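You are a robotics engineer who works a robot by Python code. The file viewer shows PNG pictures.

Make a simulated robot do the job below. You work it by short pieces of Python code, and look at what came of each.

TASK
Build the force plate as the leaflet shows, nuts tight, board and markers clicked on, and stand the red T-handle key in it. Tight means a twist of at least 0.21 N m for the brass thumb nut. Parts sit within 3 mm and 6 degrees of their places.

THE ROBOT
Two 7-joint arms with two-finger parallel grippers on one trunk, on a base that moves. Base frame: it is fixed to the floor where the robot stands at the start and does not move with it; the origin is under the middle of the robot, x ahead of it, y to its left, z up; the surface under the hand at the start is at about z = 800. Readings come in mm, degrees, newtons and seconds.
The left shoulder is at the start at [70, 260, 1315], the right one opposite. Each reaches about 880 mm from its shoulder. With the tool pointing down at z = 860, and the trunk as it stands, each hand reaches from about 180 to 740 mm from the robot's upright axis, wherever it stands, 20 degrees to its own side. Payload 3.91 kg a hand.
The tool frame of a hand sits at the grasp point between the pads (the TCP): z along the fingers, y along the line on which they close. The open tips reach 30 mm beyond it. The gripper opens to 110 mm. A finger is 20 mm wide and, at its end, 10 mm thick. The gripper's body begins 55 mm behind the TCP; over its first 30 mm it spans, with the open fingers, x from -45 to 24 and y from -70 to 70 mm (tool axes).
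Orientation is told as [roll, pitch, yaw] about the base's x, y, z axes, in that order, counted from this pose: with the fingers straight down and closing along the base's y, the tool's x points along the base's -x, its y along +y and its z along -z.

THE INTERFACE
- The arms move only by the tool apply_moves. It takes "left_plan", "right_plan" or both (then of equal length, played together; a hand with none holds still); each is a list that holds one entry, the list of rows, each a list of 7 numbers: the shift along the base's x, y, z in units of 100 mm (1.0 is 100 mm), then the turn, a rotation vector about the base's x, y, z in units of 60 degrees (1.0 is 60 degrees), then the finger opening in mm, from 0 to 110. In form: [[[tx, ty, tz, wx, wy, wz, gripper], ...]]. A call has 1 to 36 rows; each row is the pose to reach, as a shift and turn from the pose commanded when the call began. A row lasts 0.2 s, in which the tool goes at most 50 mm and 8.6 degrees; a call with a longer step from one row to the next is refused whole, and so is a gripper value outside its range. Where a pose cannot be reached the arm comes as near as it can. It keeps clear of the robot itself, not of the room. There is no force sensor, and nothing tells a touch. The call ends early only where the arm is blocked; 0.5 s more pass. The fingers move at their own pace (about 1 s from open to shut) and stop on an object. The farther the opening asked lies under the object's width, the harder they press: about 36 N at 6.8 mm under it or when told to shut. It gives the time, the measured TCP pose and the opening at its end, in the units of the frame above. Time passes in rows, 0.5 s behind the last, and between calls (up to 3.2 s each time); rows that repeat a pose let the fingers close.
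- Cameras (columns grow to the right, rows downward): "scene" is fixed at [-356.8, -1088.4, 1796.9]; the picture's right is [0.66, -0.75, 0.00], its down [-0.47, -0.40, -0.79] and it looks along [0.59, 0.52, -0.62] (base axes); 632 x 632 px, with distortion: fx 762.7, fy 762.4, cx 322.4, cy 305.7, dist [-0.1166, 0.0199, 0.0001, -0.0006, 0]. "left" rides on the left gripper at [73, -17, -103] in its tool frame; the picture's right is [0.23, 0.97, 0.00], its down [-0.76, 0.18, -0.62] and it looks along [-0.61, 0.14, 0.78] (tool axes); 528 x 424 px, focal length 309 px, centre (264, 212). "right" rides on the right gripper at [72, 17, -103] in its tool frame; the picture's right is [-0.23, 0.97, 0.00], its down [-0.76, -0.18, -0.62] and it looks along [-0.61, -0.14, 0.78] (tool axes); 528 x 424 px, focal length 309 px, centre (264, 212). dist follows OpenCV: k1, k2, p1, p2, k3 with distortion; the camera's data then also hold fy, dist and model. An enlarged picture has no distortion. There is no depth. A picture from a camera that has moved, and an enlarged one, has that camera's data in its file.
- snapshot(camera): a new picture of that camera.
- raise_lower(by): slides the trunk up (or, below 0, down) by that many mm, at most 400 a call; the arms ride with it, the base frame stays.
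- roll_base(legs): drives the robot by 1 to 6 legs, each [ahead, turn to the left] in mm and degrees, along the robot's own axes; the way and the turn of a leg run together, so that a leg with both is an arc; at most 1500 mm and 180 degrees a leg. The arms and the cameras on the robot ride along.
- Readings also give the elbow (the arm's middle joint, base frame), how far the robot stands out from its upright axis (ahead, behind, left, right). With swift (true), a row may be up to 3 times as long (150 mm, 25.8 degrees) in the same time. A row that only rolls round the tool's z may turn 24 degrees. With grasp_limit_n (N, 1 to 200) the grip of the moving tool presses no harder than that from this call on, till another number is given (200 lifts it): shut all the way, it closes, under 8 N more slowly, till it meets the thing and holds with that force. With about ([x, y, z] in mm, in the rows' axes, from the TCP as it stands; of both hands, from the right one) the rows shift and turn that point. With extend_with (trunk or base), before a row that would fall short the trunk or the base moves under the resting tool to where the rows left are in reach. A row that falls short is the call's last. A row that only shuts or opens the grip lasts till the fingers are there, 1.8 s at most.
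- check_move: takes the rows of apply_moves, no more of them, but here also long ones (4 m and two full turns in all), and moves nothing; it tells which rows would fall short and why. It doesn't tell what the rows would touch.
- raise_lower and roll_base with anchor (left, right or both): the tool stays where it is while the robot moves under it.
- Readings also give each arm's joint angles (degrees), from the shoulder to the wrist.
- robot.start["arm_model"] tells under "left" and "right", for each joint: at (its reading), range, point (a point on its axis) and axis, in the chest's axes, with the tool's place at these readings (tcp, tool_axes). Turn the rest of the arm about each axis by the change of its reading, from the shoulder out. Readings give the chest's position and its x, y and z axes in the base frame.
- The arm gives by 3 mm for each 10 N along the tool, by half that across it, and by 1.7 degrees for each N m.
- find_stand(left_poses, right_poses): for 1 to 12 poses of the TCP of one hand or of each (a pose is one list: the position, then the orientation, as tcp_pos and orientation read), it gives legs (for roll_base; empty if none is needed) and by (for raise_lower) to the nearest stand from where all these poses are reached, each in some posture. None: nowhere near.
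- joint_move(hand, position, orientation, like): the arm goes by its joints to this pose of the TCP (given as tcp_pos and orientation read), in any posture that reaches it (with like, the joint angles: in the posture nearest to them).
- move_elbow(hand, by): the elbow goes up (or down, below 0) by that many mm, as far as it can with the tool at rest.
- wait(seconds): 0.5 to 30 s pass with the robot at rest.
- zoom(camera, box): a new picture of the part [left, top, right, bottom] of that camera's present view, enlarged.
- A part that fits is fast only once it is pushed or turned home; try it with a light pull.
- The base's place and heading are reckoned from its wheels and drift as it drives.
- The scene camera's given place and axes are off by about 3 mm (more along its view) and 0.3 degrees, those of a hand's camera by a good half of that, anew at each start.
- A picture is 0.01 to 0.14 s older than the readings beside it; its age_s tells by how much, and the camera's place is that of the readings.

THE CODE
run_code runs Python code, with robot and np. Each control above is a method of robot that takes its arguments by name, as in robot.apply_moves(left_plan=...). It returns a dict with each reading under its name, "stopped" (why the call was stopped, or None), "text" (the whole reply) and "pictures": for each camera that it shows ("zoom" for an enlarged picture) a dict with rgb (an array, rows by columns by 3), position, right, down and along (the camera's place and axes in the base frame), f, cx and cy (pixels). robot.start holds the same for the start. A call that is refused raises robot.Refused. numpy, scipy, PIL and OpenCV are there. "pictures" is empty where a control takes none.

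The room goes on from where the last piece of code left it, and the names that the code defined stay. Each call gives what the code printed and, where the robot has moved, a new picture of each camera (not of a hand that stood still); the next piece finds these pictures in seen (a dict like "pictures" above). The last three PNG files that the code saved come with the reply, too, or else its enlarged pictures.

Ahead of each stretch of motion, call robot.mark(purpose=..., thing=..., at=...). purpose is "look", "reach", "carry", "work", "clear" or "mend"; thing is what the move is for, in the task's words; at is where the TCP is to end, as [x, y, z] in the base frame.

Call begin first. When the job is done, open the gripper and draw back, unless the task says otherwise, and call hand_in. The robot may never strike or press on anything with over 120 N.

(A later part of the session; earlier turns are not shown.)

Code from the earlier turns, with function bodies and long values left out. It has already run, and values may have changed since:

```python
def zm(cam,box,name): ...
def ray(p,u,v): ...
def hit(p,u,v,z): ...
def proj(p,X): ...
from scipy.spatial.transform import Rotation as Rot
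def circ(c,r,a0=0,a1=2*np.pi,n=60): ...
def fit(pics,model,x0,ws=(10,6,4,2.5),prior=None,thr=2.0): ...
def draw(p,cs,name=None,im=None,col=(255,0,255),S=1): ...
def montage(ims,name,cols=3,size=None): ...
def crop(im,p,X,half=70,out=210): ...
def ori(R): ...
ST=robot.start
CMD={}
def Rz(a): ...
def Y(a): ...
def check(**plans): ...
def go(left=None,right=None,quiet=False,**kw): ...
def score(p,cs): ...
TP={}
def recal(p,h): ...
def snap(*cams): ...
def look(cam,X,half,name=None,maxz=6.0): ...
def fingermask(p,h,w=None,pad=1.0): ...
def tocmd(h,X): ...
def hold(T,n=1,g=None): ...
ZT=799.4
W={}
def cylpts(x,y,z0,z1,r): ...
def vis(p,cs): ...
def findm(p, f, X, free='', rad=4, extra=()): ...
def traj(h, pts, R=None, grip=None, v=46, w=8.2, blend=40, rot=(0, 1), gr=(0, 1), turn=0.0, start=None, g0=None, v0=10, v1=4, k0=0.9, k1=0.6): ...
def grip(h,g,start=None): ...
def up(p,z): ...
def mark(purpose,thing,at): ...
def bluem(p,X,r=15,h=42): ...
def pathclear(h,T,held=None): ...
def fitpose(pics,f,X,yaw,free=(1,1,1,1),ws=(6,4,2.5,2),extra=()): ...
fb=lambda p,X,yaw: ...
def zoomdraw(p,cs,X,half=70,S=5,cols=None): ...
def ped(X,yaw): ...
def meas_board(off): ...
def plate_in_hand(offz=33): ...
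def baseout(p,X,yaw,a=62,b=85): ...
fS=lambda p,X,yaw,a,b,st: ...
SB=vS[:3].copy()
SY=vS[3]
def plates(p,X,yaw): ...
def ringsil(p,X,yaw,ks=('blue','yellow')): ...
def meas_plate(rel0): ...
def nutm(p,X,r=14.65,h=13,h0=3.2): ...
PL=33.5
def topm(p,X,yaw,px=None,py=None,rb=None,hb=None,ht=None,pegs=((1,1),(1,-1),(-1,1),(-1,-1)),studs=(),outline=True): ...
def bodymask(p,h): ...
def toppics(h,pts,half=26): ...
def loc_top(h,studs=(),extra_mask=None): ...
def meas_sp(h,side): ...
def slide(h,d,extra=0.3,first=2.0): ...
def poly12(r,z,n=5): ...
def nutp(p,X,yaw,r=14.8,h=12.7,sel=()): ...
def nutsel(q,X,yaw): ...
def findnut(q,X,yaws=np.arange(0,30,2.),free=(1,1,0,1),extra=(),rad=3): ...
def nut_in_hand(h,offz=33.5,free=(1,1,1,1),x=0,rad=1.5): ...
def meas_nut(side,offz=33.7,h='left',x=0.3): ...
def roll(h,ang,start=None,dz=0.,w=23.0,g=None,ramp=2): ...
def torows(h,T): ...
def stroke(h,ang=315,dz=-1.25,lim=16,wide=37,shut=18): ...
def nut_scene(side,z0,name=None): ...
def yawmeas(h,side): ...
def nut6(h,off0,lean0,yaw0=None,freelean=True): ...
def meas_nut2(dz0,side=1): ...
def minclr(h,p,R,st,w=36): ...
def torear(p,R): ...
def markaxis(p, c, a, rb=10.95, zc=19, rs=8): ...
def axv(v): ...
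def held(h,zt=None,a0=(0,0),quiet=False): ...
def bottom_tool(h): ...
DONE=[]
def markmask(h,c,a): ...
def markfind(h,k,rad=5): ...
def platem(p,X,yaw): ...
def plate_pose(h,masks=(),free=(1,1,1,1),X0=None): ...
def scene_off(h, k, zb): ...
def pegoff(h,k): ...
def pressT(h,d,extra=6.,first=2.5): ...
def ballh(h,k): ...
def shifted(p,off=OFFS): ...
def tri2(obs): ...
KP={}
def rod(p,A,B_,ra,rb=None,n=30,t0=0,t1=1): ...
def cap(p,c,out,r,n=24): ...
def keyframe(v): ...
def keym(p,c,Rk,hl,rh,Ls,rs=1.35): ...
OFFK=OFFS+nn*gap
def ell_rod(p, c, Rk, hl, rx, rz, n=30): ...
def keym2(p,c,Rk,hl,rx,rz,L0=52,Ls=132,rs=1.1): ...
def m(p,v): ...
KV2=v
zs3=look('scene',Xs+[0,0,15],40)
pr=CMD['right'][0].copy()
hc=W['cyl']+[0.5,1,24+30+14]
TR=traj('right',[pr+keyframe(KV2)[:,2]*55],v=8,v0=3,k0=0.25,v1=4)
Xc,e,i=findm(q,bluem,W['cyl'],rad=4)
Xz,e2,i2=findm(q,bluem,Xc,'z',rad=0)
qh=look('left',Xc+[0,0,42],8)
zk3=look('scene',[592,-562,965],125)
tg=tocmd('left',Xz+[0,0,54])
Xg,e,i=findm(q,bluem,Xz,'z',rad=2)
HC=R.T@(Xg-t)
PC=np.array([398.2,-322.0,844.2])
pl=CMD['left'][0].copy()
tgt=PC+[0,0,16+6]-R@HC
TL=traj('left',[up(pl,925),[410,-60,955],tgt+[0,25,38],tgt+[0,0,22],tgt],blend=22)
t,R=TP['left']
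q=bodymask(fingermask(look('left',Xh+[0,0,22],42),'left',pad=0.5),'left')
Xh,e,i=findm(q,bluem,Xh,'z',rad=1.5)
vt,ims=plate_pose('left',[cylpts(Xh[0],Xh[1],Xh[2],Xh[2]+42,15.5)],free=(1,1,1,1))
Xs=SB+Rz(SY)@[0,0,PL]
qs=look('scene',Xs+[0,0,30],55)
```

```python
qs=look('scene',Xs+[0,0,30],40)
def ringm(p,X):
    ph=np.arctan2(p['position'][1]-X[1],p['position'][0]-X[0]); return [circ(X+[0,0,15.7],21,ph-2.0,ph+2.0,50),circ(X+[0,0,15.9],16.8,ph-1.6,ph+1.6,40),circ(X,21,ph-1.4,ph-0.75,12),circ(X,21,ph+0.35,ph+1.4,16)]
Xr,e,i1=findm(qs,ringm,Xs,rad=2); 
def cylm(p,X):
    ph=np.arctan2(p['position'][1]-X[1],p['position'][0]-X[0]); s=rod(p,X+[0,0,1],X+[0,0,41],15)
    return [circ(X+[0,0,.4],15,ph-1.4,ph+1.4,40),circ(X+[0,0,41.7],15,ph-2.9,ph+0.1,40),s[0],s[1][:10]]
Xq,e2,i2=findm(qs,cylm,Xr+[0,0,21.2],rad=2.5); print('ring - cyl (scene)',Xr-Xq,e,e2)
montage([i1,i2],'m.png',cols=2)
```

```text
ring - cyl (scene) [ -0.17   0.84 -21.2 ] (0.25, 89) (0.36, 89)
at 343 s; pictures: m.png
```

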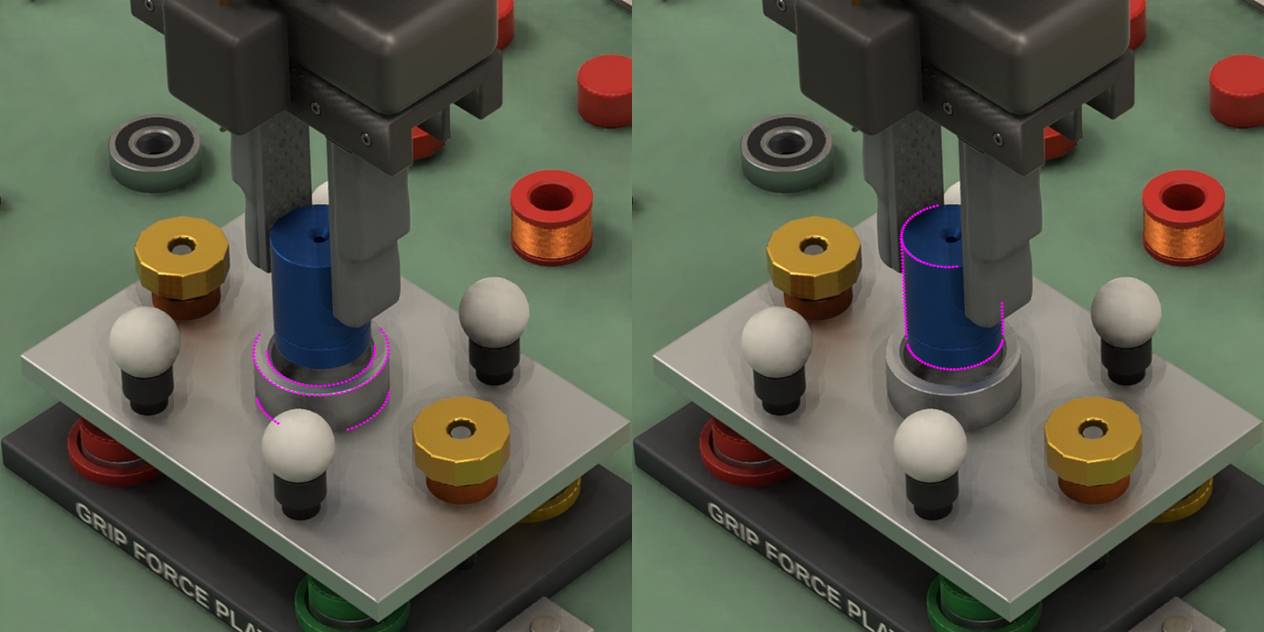

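```python
d=np.array([0.5,1.55,-22.0])
slide('left',d,extra=1.5,first=2.5)
snap('scene','left'); t,R=TP['left']
qs=look('scene',Xs+[0,0,30],40)
def cyltop(p,X):
    ph=np.arctan2(p['position'][1]-X[1],p['position'][0]-X[0]); s=rod(p,X+[0,0,18],X+[0,0,41],15)
    return [circ(X+[0,0,41.7],15,ph-2.9,ph+0.1,40),s[0]]
v,e,ims=fitpose([qs],lambda p,X,yaw:cyltop(p,X),Xr,0,(0,0,1,0),ws=(8,5,3,2)); print('cyl above plate (scene)',v[2]-Xr[2],e)
# key in the right hand
snap('right'); t,R=TP['right']
zrw=zm('right',[140,50,390,251],'zr.png'); recal(zrw,'right'); zrw['cam']='right'; fingermask(zrw,'right',pad=1.0); bodymask(zrw,'right')
zt=zm('right',[220,45,310,117],'zt.png'); recal(zt,'right'); zt['cam']='right'
zk3=look('scene',[592,-562,965],125); zk4=look('scene',[598,-570,895],30)
montage([ims[0],zk4['rgb']],'m.png',cols=2)
```

```text
left t 344.2 tcp [ 399.8 -322.3  899.2] [0.1, -0.2, 178.1] err [-0.1  -1.84  2.29] [-0.09  0.2   0.1 ] open 26.9 q [69.5, -9.1, -120.4, 98.4, -65.9, -23.8, 14.8] elbow [501.2, -130.5, 1257.0]
cyl above plate (scene) 1.3093752646323082 (0.94, 38)
at 344 s; pictures: scene, left, zr.png, zt.png, m.png
```

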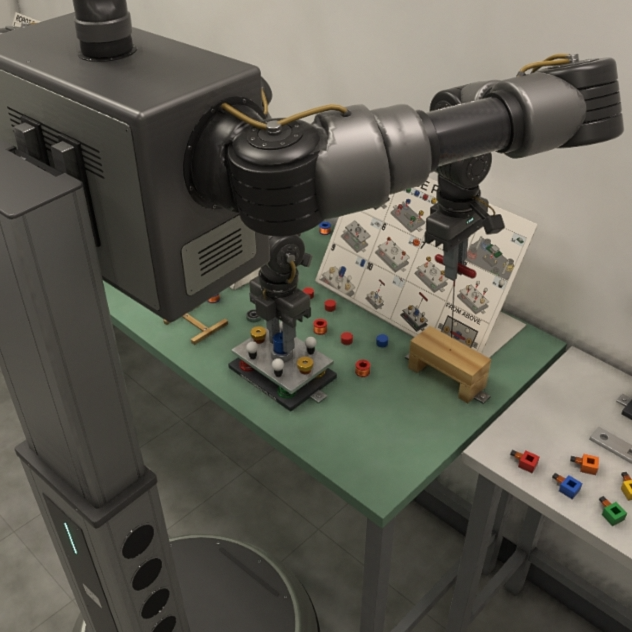

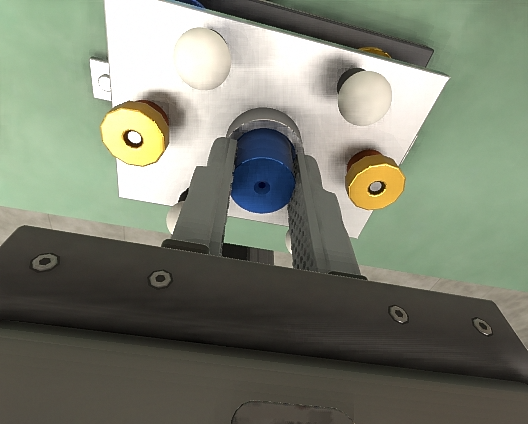

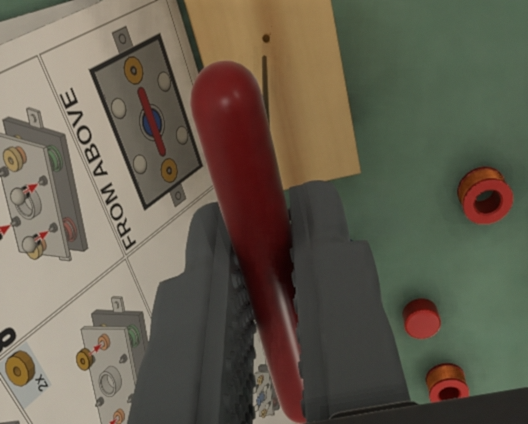

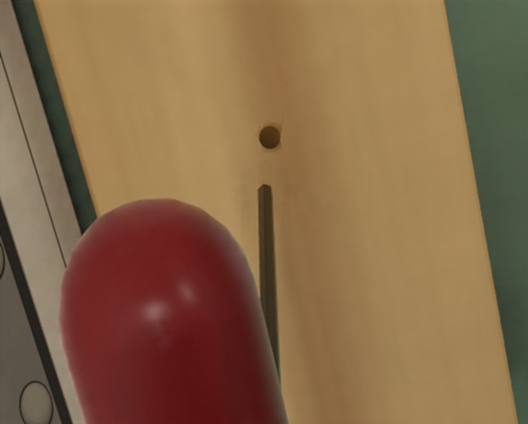

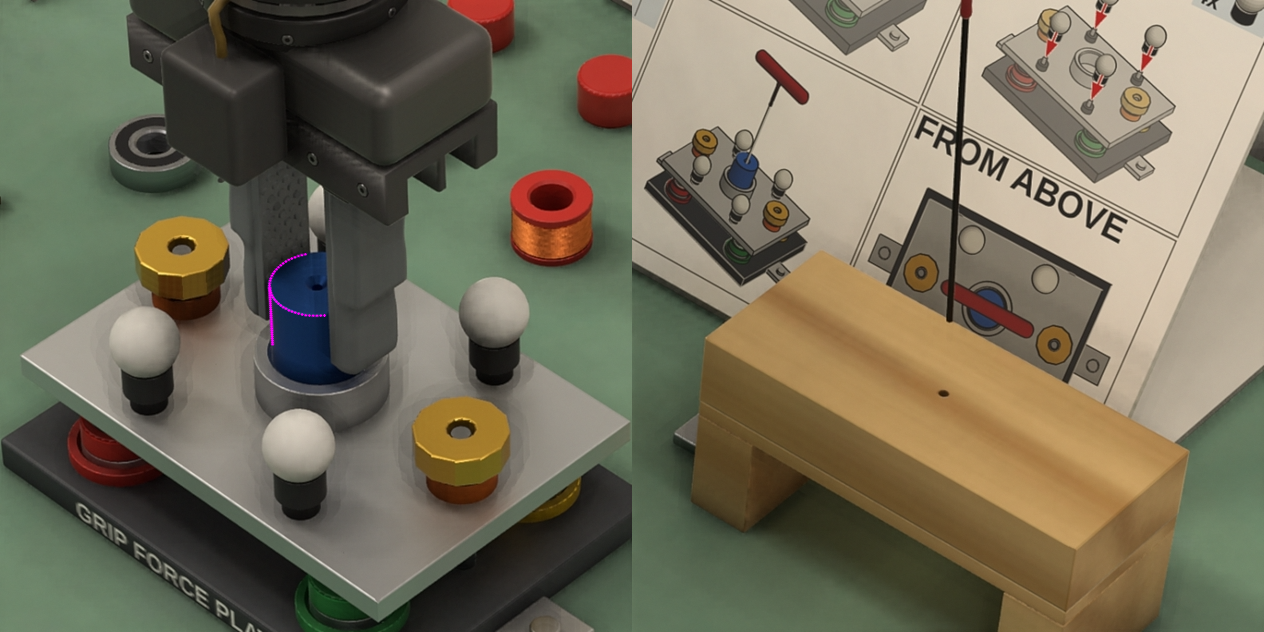

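```python
q=zs3; Xr0,e,_=findm(q,ringm,Xr,rad=1.5); print(Xr0,e)
ph=np.arctan2(q['position'][1]-Xr0[1],q['position'][0]-Xr0[0])
sc=[(round(z,1),round(score(q,[circ(Xr0+[0,0,z],15.4,ph+np.pi-0.7,ph+np.pi+0.7,40)]))) for z in np.arange(-2,6,0.5)]; print(sc)
i=draw(q,[circ(Xr0+[0,0,0],15.4,ph+np.pi-0.7,ph+np.pi+0.7,8),circ(Xr0+[0,0,15.9],16.8,n=24)])
montage([crop(q['rgb'],q,Xr0+[0,0,10],85,600),crop(i,q,Xr0+[0,0,10],85,600)],'m.png',cols=2)
import os,glob; print(os.getcwd(),len(glob.glob('*.png')),sorted(glob.glob('*zoom*.png'))[-5:])
```

```text
[ 401.78 -328.52  841.1 ] (0.28, 92)
[(np.float64(-2.0), 138), (np.float64(-1.5), 136), (np.float64(-1.0), 167), (np.float64(-0.5), 195), (np.float64(0.0), 198), (np.float64(0.5), 183), (np.float64(1.0), 62), (np.float64(1.5), 85), (np.float64(2.0), 142), (np.float64(2.5), 166), (np.float64(3.0), 172), (np.float64(3.5), 168), (np.float64(4.0), 157), (np.float64(4.5), 145), (np.float64(5.0), 139), (np.float64(5.5), 139)]
/workdir/runs/start0 11 []
at 344 s; pictures: m.png
```

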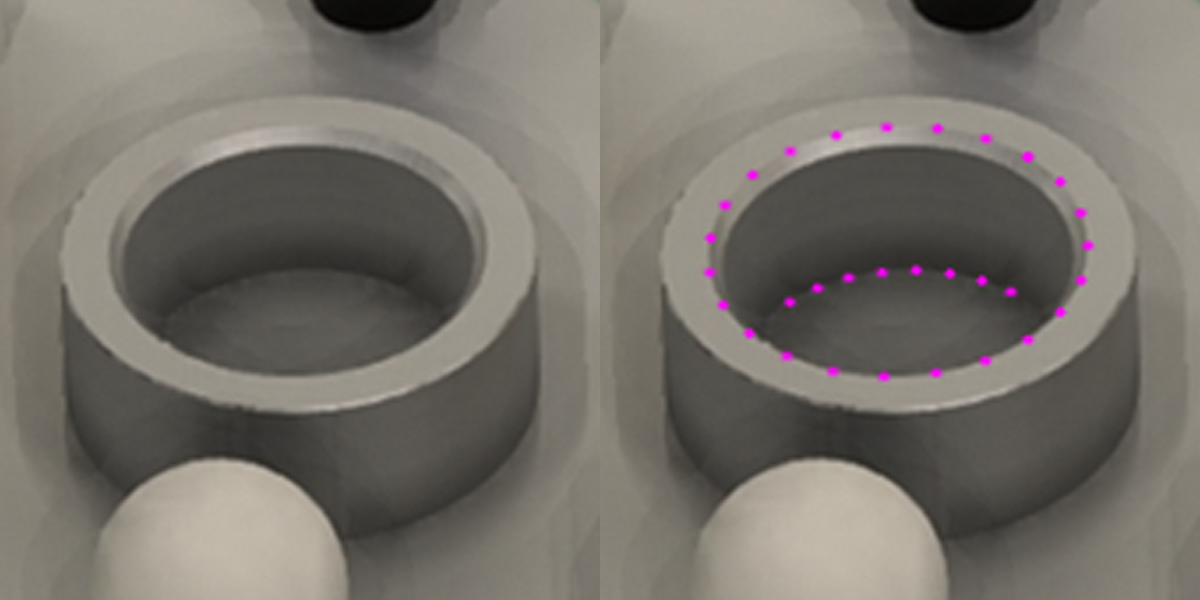

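```python
t,R=TP['left']; Xh=t+R@HC
q=bodymask(fingermask(look('left',Xh+[0,0,30],36),'left',pad=0.5),'left')
tm=lambda p,X:[circ(X+[0,0,41.7],15,n=90)]
Xh2,e,i=findm(q,tm,Xh,'z',rad=1.5); print('cyl',Xh2,e,R.T@(Xh2-t))
vt,ims=plate_pose('left',[cylpts(Xh[0],Xh[1],Xh[2]+14,Xh[2]+42,15.5)],free=(1,1,1,1)); print('cyl - ring',Xh2-vt[:3],Xh-vt[:3],'tool above plate',t[2]-vt[2])
Xq2,e,i2=findm(qs,cyltop,Xr+[0,0,1.0],rad=2); print('scene at dz=1:',Xq2-Xr,e)
montage([i,ims[0],crop(i2,qs,Xr+[0,0,30],110,424)],'m.png',cols=3)
```

```text
cyl [ 398.59 -321.95  845.49] (0.09, 52) [-0.88 -0.04 53.78]
plate [ 397.98 -322.62  843.97   -1.76] (0.55, 159)
cyl - ring [0.61 0.67 1.51] [0.28 0.6  1.08] tool above plate 55.29437865064244
scene at dz=1: [-0.05  0.69  1.  ] (0.12, 55)
at 344 s; pictures: m.png
```

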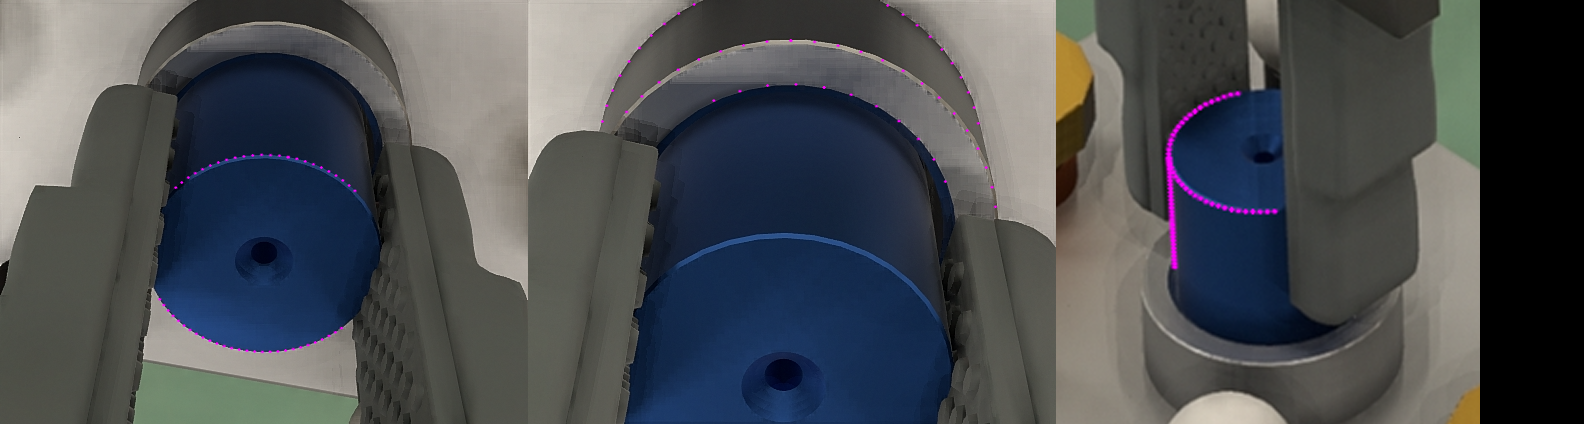

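```python
mark('work','blue cylinder',CMD['left'][0])
p0=CMD['left'][0].copy(); go(left=traj('left',[p0+[-0.2,-0.7,-3.5]],v=2,v0=2,v1=2))
snap('scene','left'); t,R=TP['left']; Xh=t+R@HC
q=bodymask(fingermask(look('left',Xh+[0,0,30],36),'left',pad=0.5),'left')
Xh2,e,i=findm(q,tm,Xh,'z',rad=1.5); print('cyl',Xh2,e,R.T@(Xh2-t))
vt,ims=plate_pose('left',[cylpts(Xh[0],Xh[1],Xh[2]+14,Xh[2]+42,15.5)],free=(1,1,1,1)); print('cyl - ring',Xh2-vt[:3],Xh-vt[:3],'tool above plate',t[2]-vt[2])
qs=look('scene',Xs+[0,0,30],40); Xq2,e,i2=findm(qs,cyltop,Xr+[0,0,1.0],rad=2); print('scene at dz=1:',Xq2-Xr,e)
montage([i,ims[0],crop(i2,qs,Xr+[0,0,30],110,424)],'m.png',cols=3)
```

```text
left t 344.9 tcp [ 399.7 -322.4  899.1] [0.0, 0.0, 178.0] err [-0.   -1.24  5.69] [-0.  0. -0.] open 26.9 q [69.5, -9.2, -120.4, 98.2, -66.0, -23.8, 14.8] elbow [503.1, -128.9, 1258.8]
cyl [ 398.45 -322.05  845.32] (0.08, 47) [-0.99  0.01 53.87]
plate [ 397.91 -322.72  844.41   -1.8 ] (0.36, 131)
cyl - ring [0.53 0.67 0.91] [0.32 0.65 0.56] tool above plate 54.778583386877585
scene at dz=1: [-0.71  0.02  1.  ] (0.12, 53)
at 345 s; pictures: scene, m.png
```

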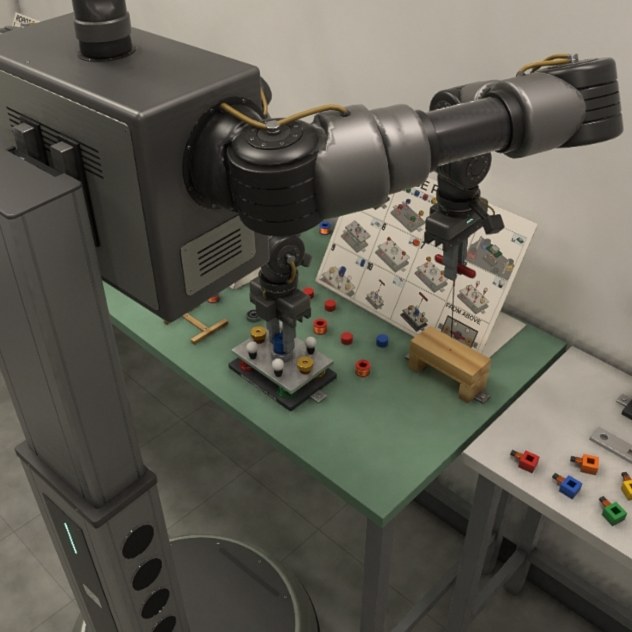

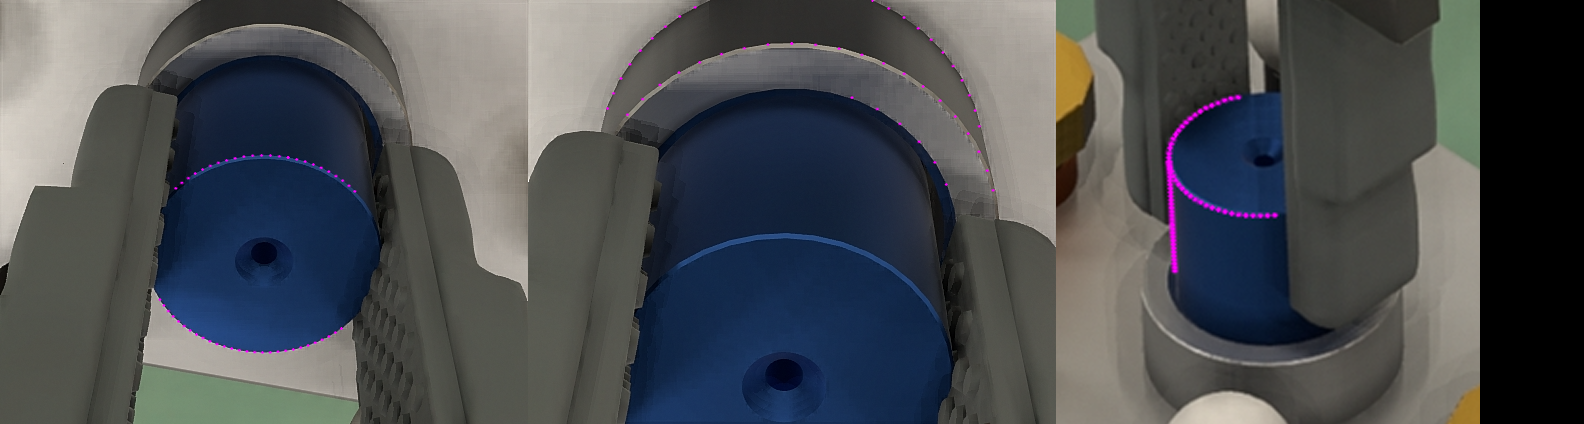

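```python
snap('right'); t,R=TP['right']
zrw=zm('right',[140,50,390,251],'zr.png'); recal(zrw,'right'); zrw['cam']='right'; fingermask(zrw,'right',pad=1.0); bodymask(zrw,'right')
zt=zm('right',[220,45,310,117],'zt.png'); recal(zt,'right'); zt['cam']='right'
zk3=look('scene',[592,-562,965],125)
def dark_centroid(p,u,v,r=9):
    im=p['rgb'].astype(float).sum(2); ys,xs=np.mgrid[int(v)-r:int(v)+r+1,int(u)-r:int(u)+r+1]; s=im[ys,xs]; w=np.clip((np.percentile(s,90)+s.min())/2-s,0,None)>0
    return (xs*w).sum()/w.sum(),(ys*w).sum()/w.sum()
uh=dark_centroid(zt,270,137,17); us=dark_centroid(zk4,311,393,10); print(uh,us)
Hh=hit(zt,*uh,ZT+66); print('hole',Hh, 'earlier',KP['hole'])
o2,d2=ray(zk4,*us); d2=d2/np.linalg.norm(d2); Hs=o2+d2*((Hh+OFFK-o2)@d2); OFFK2=Hs-Hh; print(OFFK2)
k4=shifted(zk4,OFFK2); k3=shifted(zk3,OFFK2)
tip,e=tri2([(zt,264.8,190),(k4,317.3,319.5)]); print('tip',tip,e,'in tool',R.T@(tip-t))
k3['sc']=1
def m(p,v):
    Rk=keyframe(v); c=v[:3]+(v[7:10] if p.get('sc') else 0)
    if p.get('sc'): return keym2(p,c,Rk,36.15,6.1,7.95,52,v[6]-2)+[cap(p,c-Rk[:,2]*(v[6]-.5),-Rk[:,2],1.1,8)]
    return keym2(p,c,Rk,36.15,6.1,7.95,120,v[6]-2)
c0=t+R@[0.7,0,11]; ez=c0-tip; Lk=np.linalg.norm(ez); ez/=Lk; ey=-R[:,0]; ey=ey-ez*(ey@ez); ey/=np.linalg.norm(ey); rv=np.degrees(Rot.from_matrix(np.c_[np.cross(ey,ez),ey,ez]).as_rotvec())
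v0=np.r_[c0,rv,Lk,0,0,0]; print(v0)
fm=fingermask(dict(k3),'right',pad=1.5)['mask']; k3['mask']=fm
def pri(v):
    tp=v[:3]-keyframe(v)[:,2]*v[6]
    return np.r_[(v-v0)[:7]*0.05,v[7:]*1.0,(proj(zt,tp)[0]-[264.8,190])*1.5]
v,e=fit([zrw,zt,k3],m,v0,ws=(6,4,2.5,1.5),prior=pri); print(v,e); KV3=v; Rk=keyframe(v)
KC=R.T@(v[:3]-t); KR=R.T@Rk; KL=v[6]; print('centre',KC,'axis',KR[:,2].round(4).tolist(),'ey',KR[:,1].round(4).tolist(),'tip in tool',KC-KR[:,2]*KL)
montage([draw(zrw,vis(zrw,m(zrw,v))),draw(zt,m(zt,v)),draw(k3,vis(k3,m(k3,v)))],'m.png',cols=3)
```

```text
(np.float64(266.4179487179487), np.float64(136.43589743589743)) (np.float64(311.0), np.float64(393.0))
hole [ 596.11 -562.52  865.4 ] earlier [ 595.35 -562.24  867.05]
[ 4.39 -8.77 -3.1 ]
tip [ 595.06 -561.57  895.78] [0.18, 0.18] in tool [ -0.02  -1.23 173.83]
[ 586.14 -555.23 1058.25   -2.15   -3.2    -3.04  162.84    0.      0.      0.  ]
[ 586.13 -555.37 1057.58   -2.08   -3.24   -3.    161.93   -0.28    0.3    -0.3 ] (0.32, 233)
centre [ 0.81  0.04 11.67] axis [0.0057, 0.0082, -0.9999] ey [-1.0, 0.0008, -0.0057] tip in tool [ -0.11  -1.3  173.59]
at 345 s; pictures: zr.png, zt.png, m.png
```

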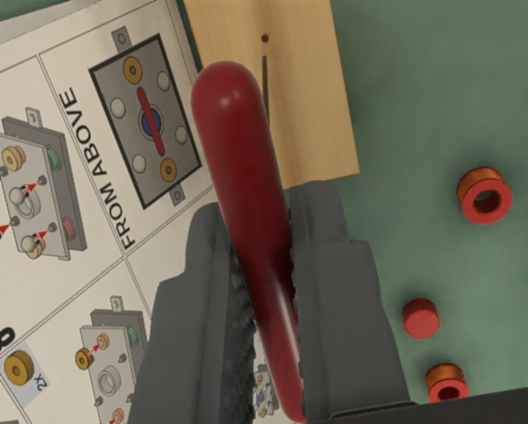

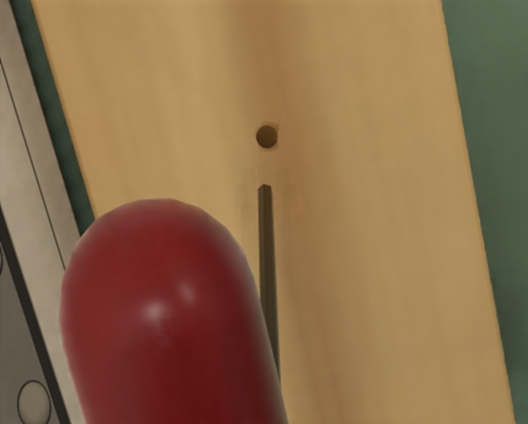

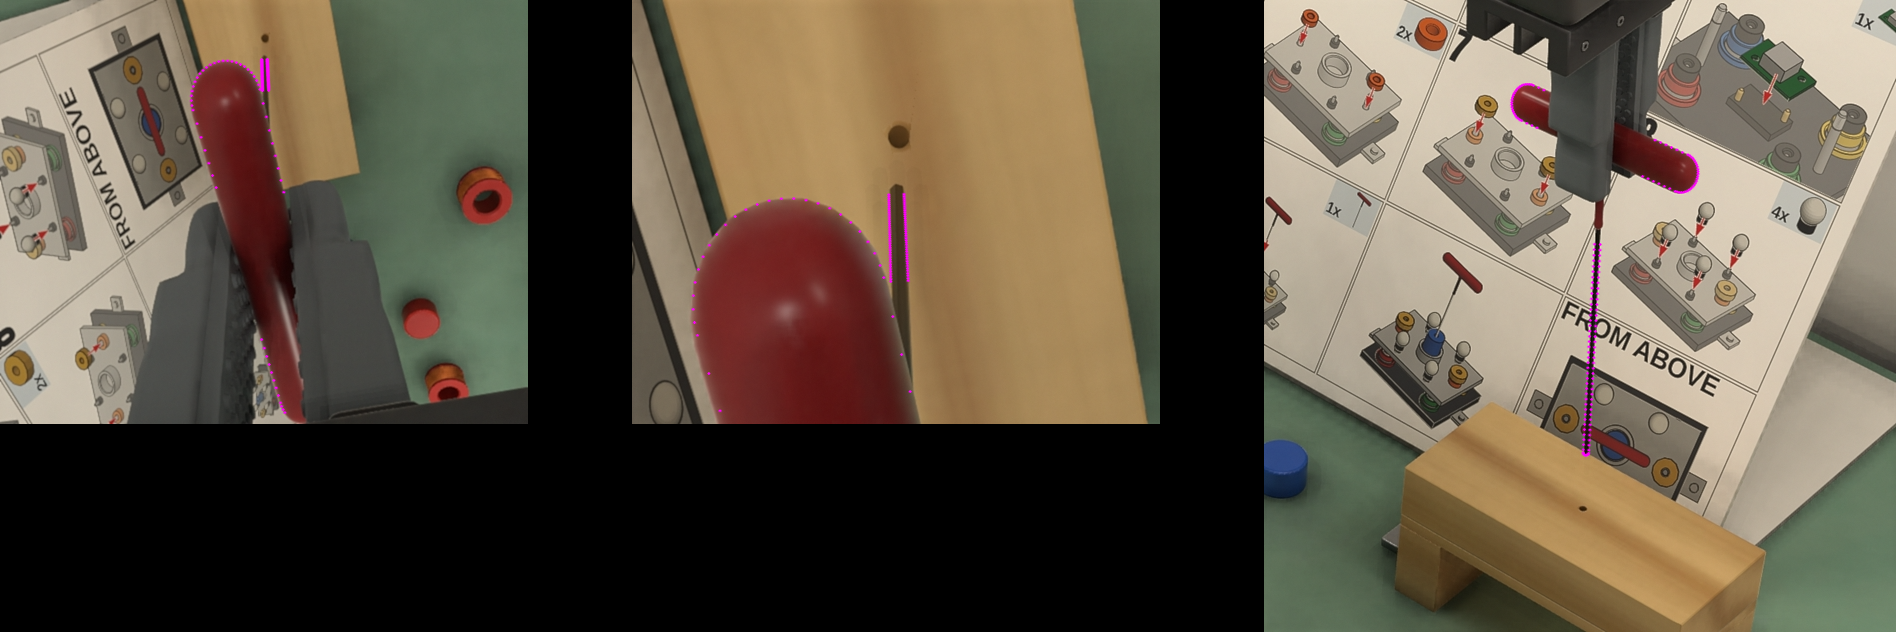

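```python
pl=CMD['left'][0].copy(); Rl0=CMD['left'][1]
T0=[(pl+[0,0,6.3],Rl0,18.),(pl+[0,0,6.3],Rl0,42.)]
park=np.array([400,-110,975.])
TL=traj('left',[up(pl,965),park],R=Y(205),start=T0[-1],rot=(0.3,1),blend=30)
RKP=Rz(-1.8)@KR.T; TIP=KC-KR[:,2]*KL; HOLE=np.array([398.2,-321.8,886.4]); tgt=HOLE+[0,0,7]-RKP@TIP; print(ori(RKP),tgt)
pr=CMD['right'][0].copy()
TR=traj('right',[pr+[-25,25,22],tgt+[18,-22,24],tgt+[0,0,12],tgt],R=RKP,rot=(0.05,0.7),blend=25,v=34,v0=5,k0=0.5)
TR=[(pr,CMD['right'][1],2.)]*2+TR
n=max(len(TL),len(TR)); print(len(TL),len(TR))
msg=check(left=T0+hold(TL,n-len(TL)),right=[TR[0]]*2+hold(TR,n-len(TR))); print(msg)
if msg.startswith('every row'):
    mark('clear','blue cylinder',park); go(left=T0,quiet=True)
    mark('carry','red T-handle key',tgt-[0,0,43]); go(left=TL,right=TR)
    snap('scene','left','right')
    qr=look('right',HOLE+[0,0,3],24); ql=look('left',HOLE+[0,0,10],30); qs=look('scene',Xs+[0,0,50],40)
    montage([qr['rgb'],ql['rgb'],qs['rgb']],'m.png',cols=3)
```

```text
[ 0.47  0.33 88.15] [ 398.36 -320.92 1067.  ]
10 16
every row is in reach
left t 349.5 tcp [ 400.4 -110.6  975. ] [0.0, -0.1, -154.8] err [ 0.4 -0.6  0. ] [-0.04  0.09  0.2 ] open 42.0 q [80.4, 23.7, -122.5, 131.6, -67.0, -30.2, 38.3] elbow [507.5, 84.0, 1326.1]
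right t 349.5 tcp [ 399.5 -320.6 1066.2] [0.6, 0.5, 88.3] err [ 1.14  0.32 -0.8 ] [-0.17  0.13  0.14] open 10.9 q [94.6, -7.2, -111.9, 125.1, -68.7, -8.1, 132.4] elbow [538.7, -486.7, 1421.2]
at 349 s; pictures: scene, right, left, m.png
```

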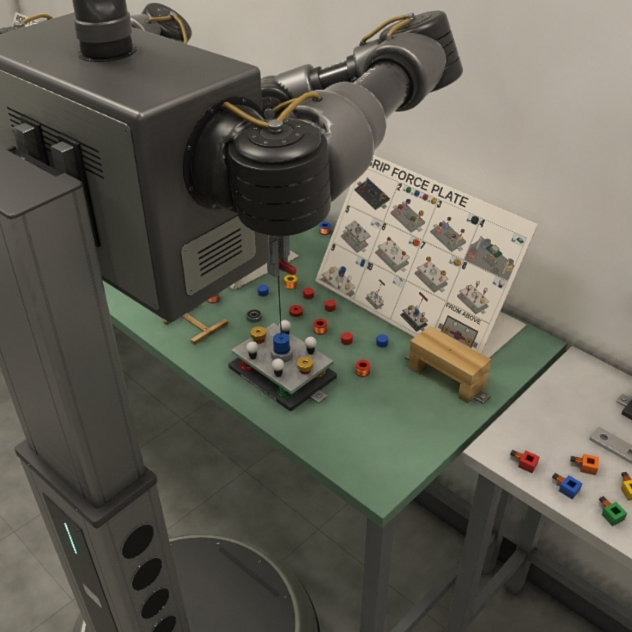

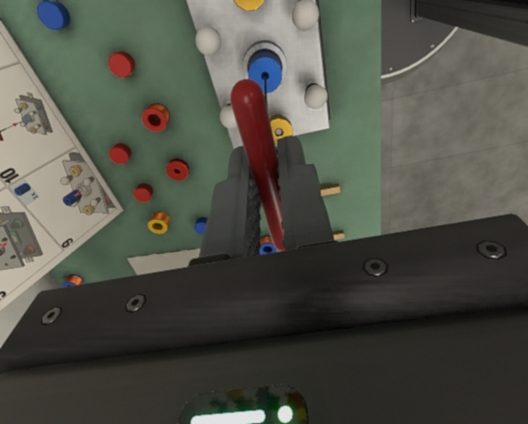

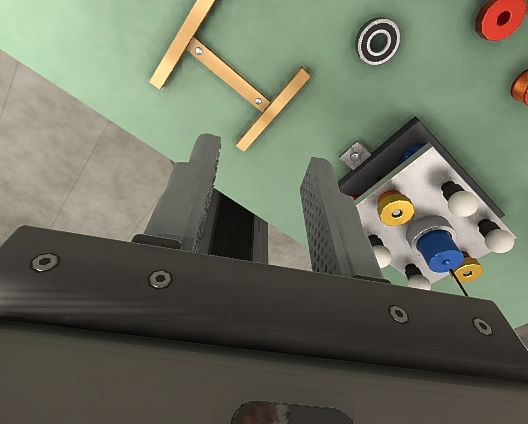

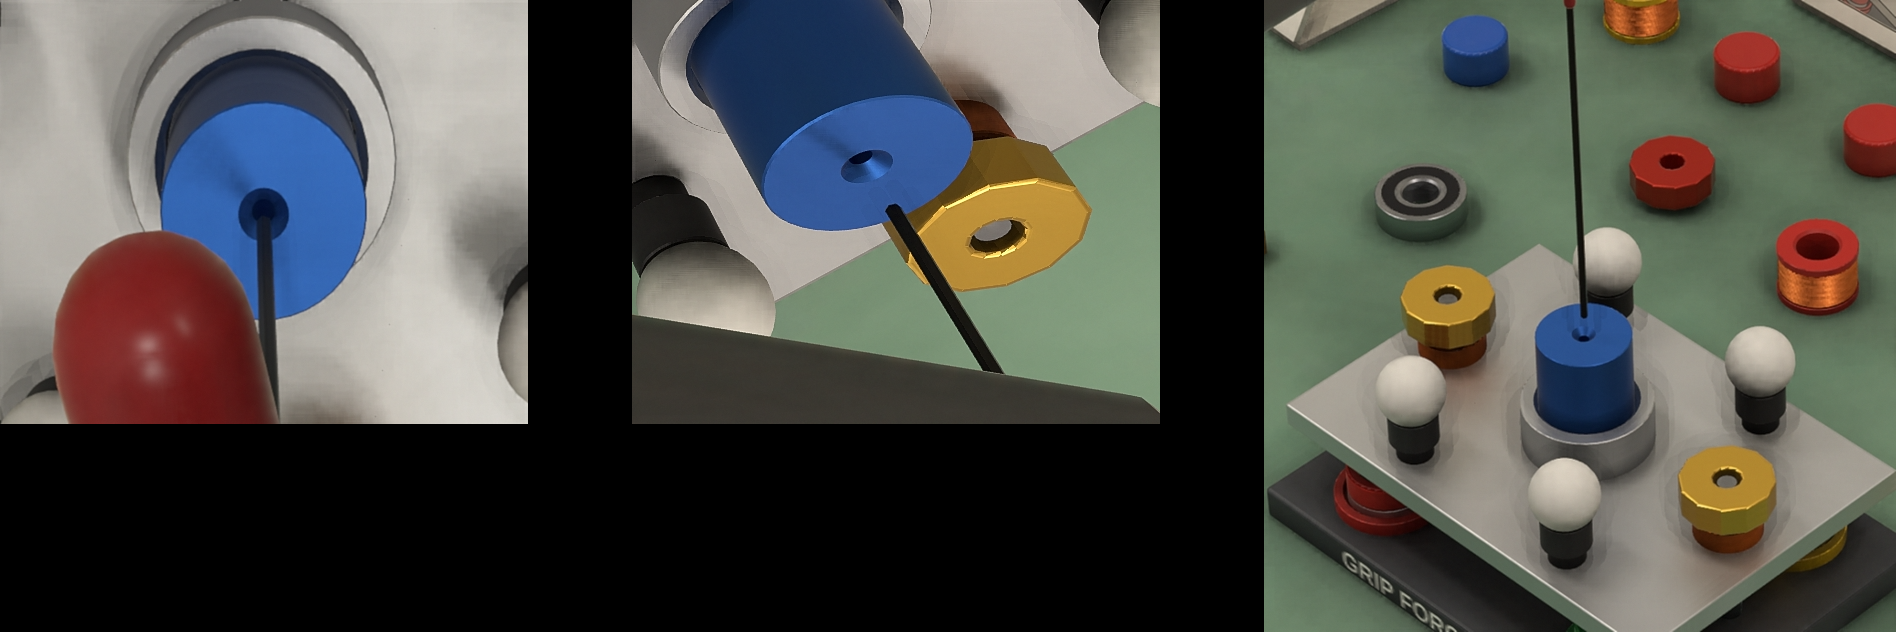

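```python
def reloff(obs):
    A=[];b=[]
    for p,h_,t_ in obs:
        X=hit(p,*h_,886.4 if p['cam']!='scene' else 883.3); J=np.stack([(proj(p,X+e_)[0]-proj(p,X-e_)[0])/2 for e_ in np.eye(3)],1); A.append(J); b.append(np.array(t_)-h_); print(p['cam'],X)
    A=np.concatenate(A);b=np.concatenate(b); x=np.linalg.lstsq(A,b,rcond=None)[0]; return x,A@x-b
off,res=reloff([(qr,(263.5,213.5),(264.5,221)),(ql,(234.5,165.5),(261,208.5)),(qs,(319.5,333),(320.5,317))]); print('tip - hole',off,res)
# lean of the shaft: left and scene pictures
def plane_n(p,a,b): n=np.cross(ray(p,*a)[1],ray(p,*b)[1]); return n/np.linalg.norm(n)
n1=plane_n(ql,(261,208.5),(361,372)); n2=plane_n(qs,(320.5,317),(306,12)); ax_=np.cross(n1,n2); ax_/=ax_[2]; print('lean deg',np.degrees(ax_[:2]))
t,R=TP['right']; print('by the hand',np.degrees((R@KR)[:2,2]))
```

```text
right [ 398.51 -320.89  886.4 ]
left [ 397.83 -322.84  886.4 ]
scene [ 402.17 -327.8   883.3 ]
tip - hole [-0.3  -1.02  7.86] [-0.23 -0.64 -0.54 -0.2  -0.12 -1.54]
lean deg [-0.16  0.08]
by the hand [0.06 0.08]
at 349 s; pictures: none, as the robot has not moved
```

```python
z0=ST['right_tcp_pos'][2]; p0=CMD['right'][0].copy()
mark('carry','red T-handle key',p0+[0.3,0.9,-44])
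T=traj('right',[p0+[0.3,0.9,-3],p0+[0.3,0.9,-7.9-31]],v=5,v0=2,k0=0.2,v1=2.5,blend=1); print(len(T))
go(right=T); print('sank',z0-ST['right_tcp_pos'][2])
snap('scene','left','right')
qr=look('right',HOLE+[0,0,3],24); ql=look('left',HOLE+[0,0,10],30); qs2=look('scene',Xs+[0,0,50],40)
montage([qr['rgb'],ql['rgb'],qs2['rgb']],'m.png',cols=3)
```

```text
10
right t 351.9 tcp [ 398.7 -319.2 1026.9] [0.5, 0.5, 88.3] err [ 0.04  0.82 -1.2 ] [-0.17  0.03  0.15] open 10.9 q [89.3, -7.7, -115.9, 121.0, -67.9, -12.9, 128.9] elbow [537.5, -485.0, 1386.0]
sank 39.299999999999955
at 352 s; pictures: scene, right, m.png
```

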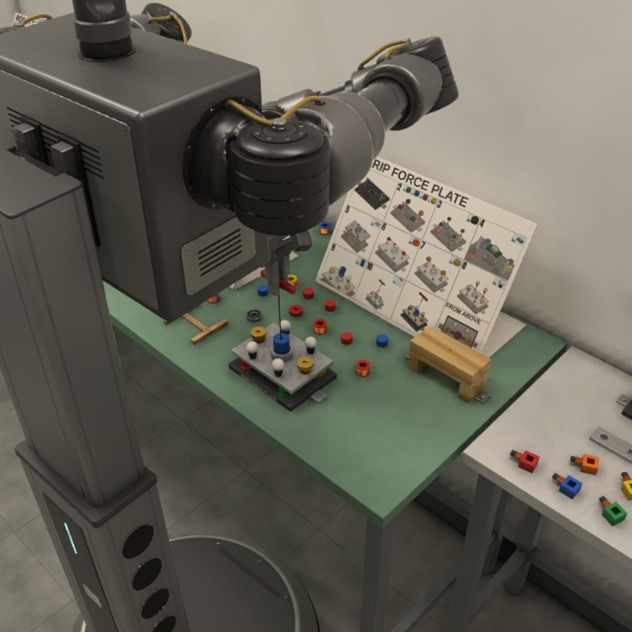

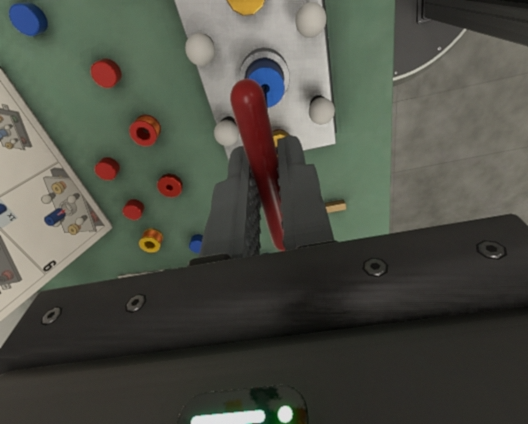

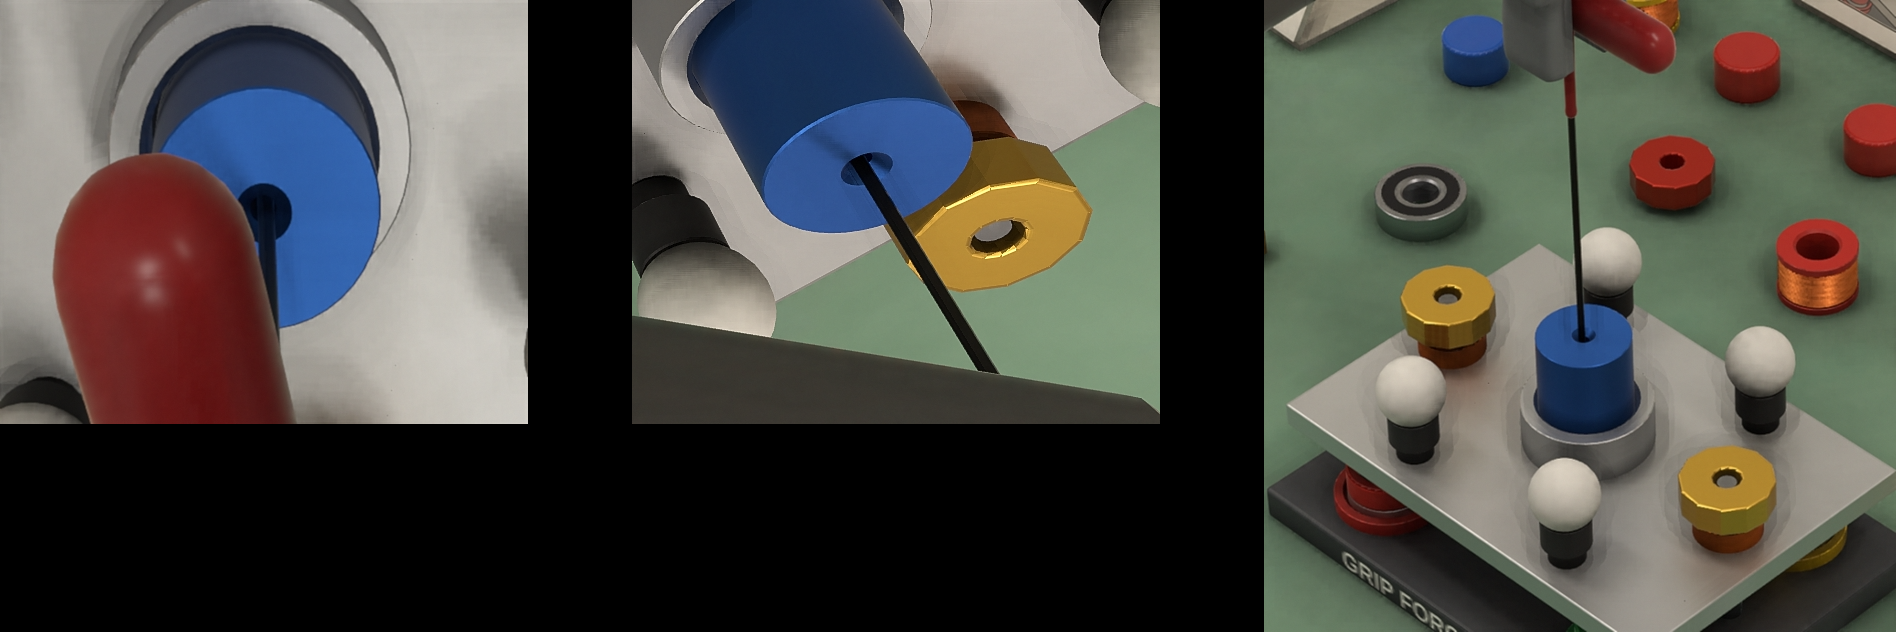

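```python
z1=ST['right_tcp_pos'][2]; p0=CMD['right'][0].copy()
go(right=traj('right',[p0+[0.1,-0.3,-7]],v=2.5,v0=2.5,v1=2)); print('sank',z1-ST['right_tcp_pos'][2])
snap('scene','right'); qs3=look('scene',Xs+[0,0,50],40)
def sleeve_end(q):
    im=q['rgb'].astype(float); red=(im[...,0]-im[...,1])[60:170,298:318].max(1); k=np.nonzero(red>40)[0].max(); return 60+k+(red[k]-40)/(red[k]-red[k+1])
print(sleeve_end(qs2),sleeve_end(qs3),'px per mm',(proj(qs3,Xs+[0,0,130])-proj(qs3,Xs+[0,0,131]))[0])
montage([qs2['rgb'],qs3['rgb']],'m.png',cols=2)
```

```text
right t 352.9 tcp [ 398.5 -319.4 1026.4] [0.5, 0.4, 88.5] err [-0.26  0.92  5.3 ] [-0.07  0.03  0.35] open 10.9 q [89.7, -7.9, -116.6, 120.9, -67.0, -13.0, 128.7] elbow [535.8, -483.3, 1385.7]
sank 0.5
116.3076923076923 117.8 px per mm [0.12 2.67]
at 353 s; pictures: scene, m.png
```

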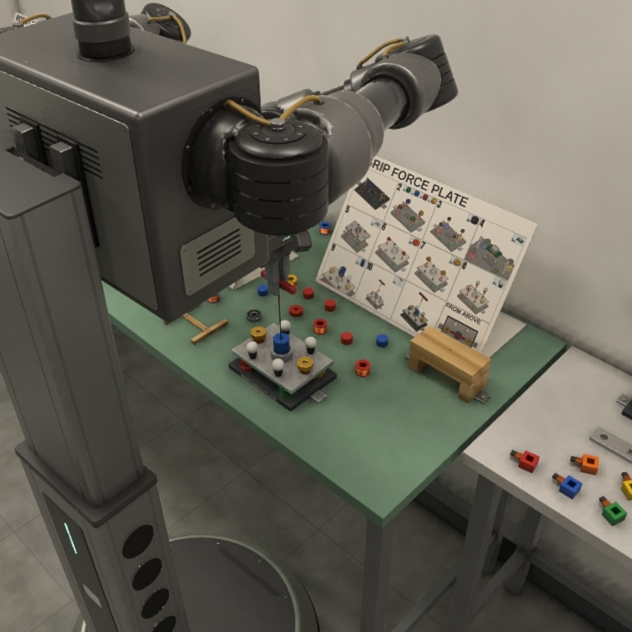

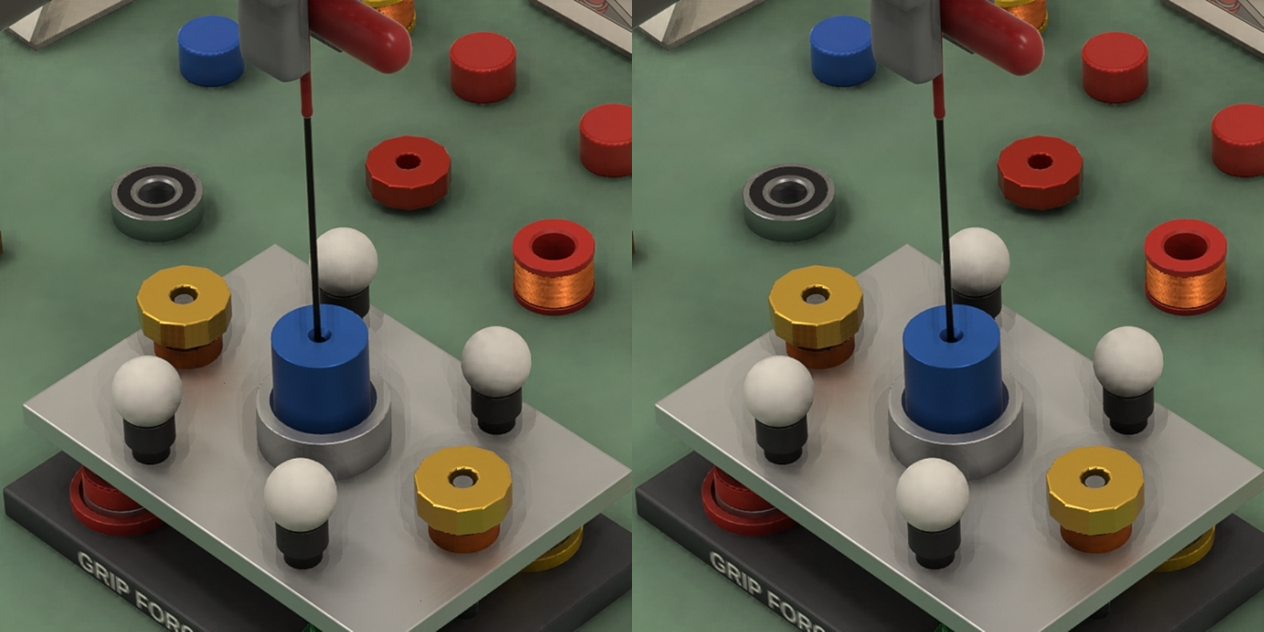

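```python
pr=CMD['right'][0].copy(); Rr0=CMD['right'][1]
mark('clear','red T-handle key',pr+[0,0,66])
p1=pr+[0,-0.2,6.0]
go(right=[(pr+[0,0,3.5],Rr0,2.),(p1,Rr0,2.),(p1,Rr0,16.),(p1,Rr0,42.)])
snap('scene','left','right')
zrw=zm('right',[140,50,390,251],'zr.png'); recal(zrw,'right'); zrw['cam']='right'; fingermask(zrw,'right',pad=1.0); bodymask(zrw,'right')
qs4=look('scene',Xs+[0,0,95],100); ql=look('left',HOLE+[0,0,10],30)
montage([zrw['rgb'],ql['rgb'],qs4['rgb']],'m.png',cols=3)
```

```text
right t 354.5 tcp [ 398.5 -319.6 1026.4] [0.6, 0.5, 88.5] err [-0.26  0.92 -0.7 ] [-0.17  0.13  0.34] open 42.1 q [89.7, -8.0, -116.5, 121.1, -67.1, -12.8, 129.0] elbow [535.8, -483.3, 1385.7]
at 355 s; pictures: scene, right, zr.png, m.png
```

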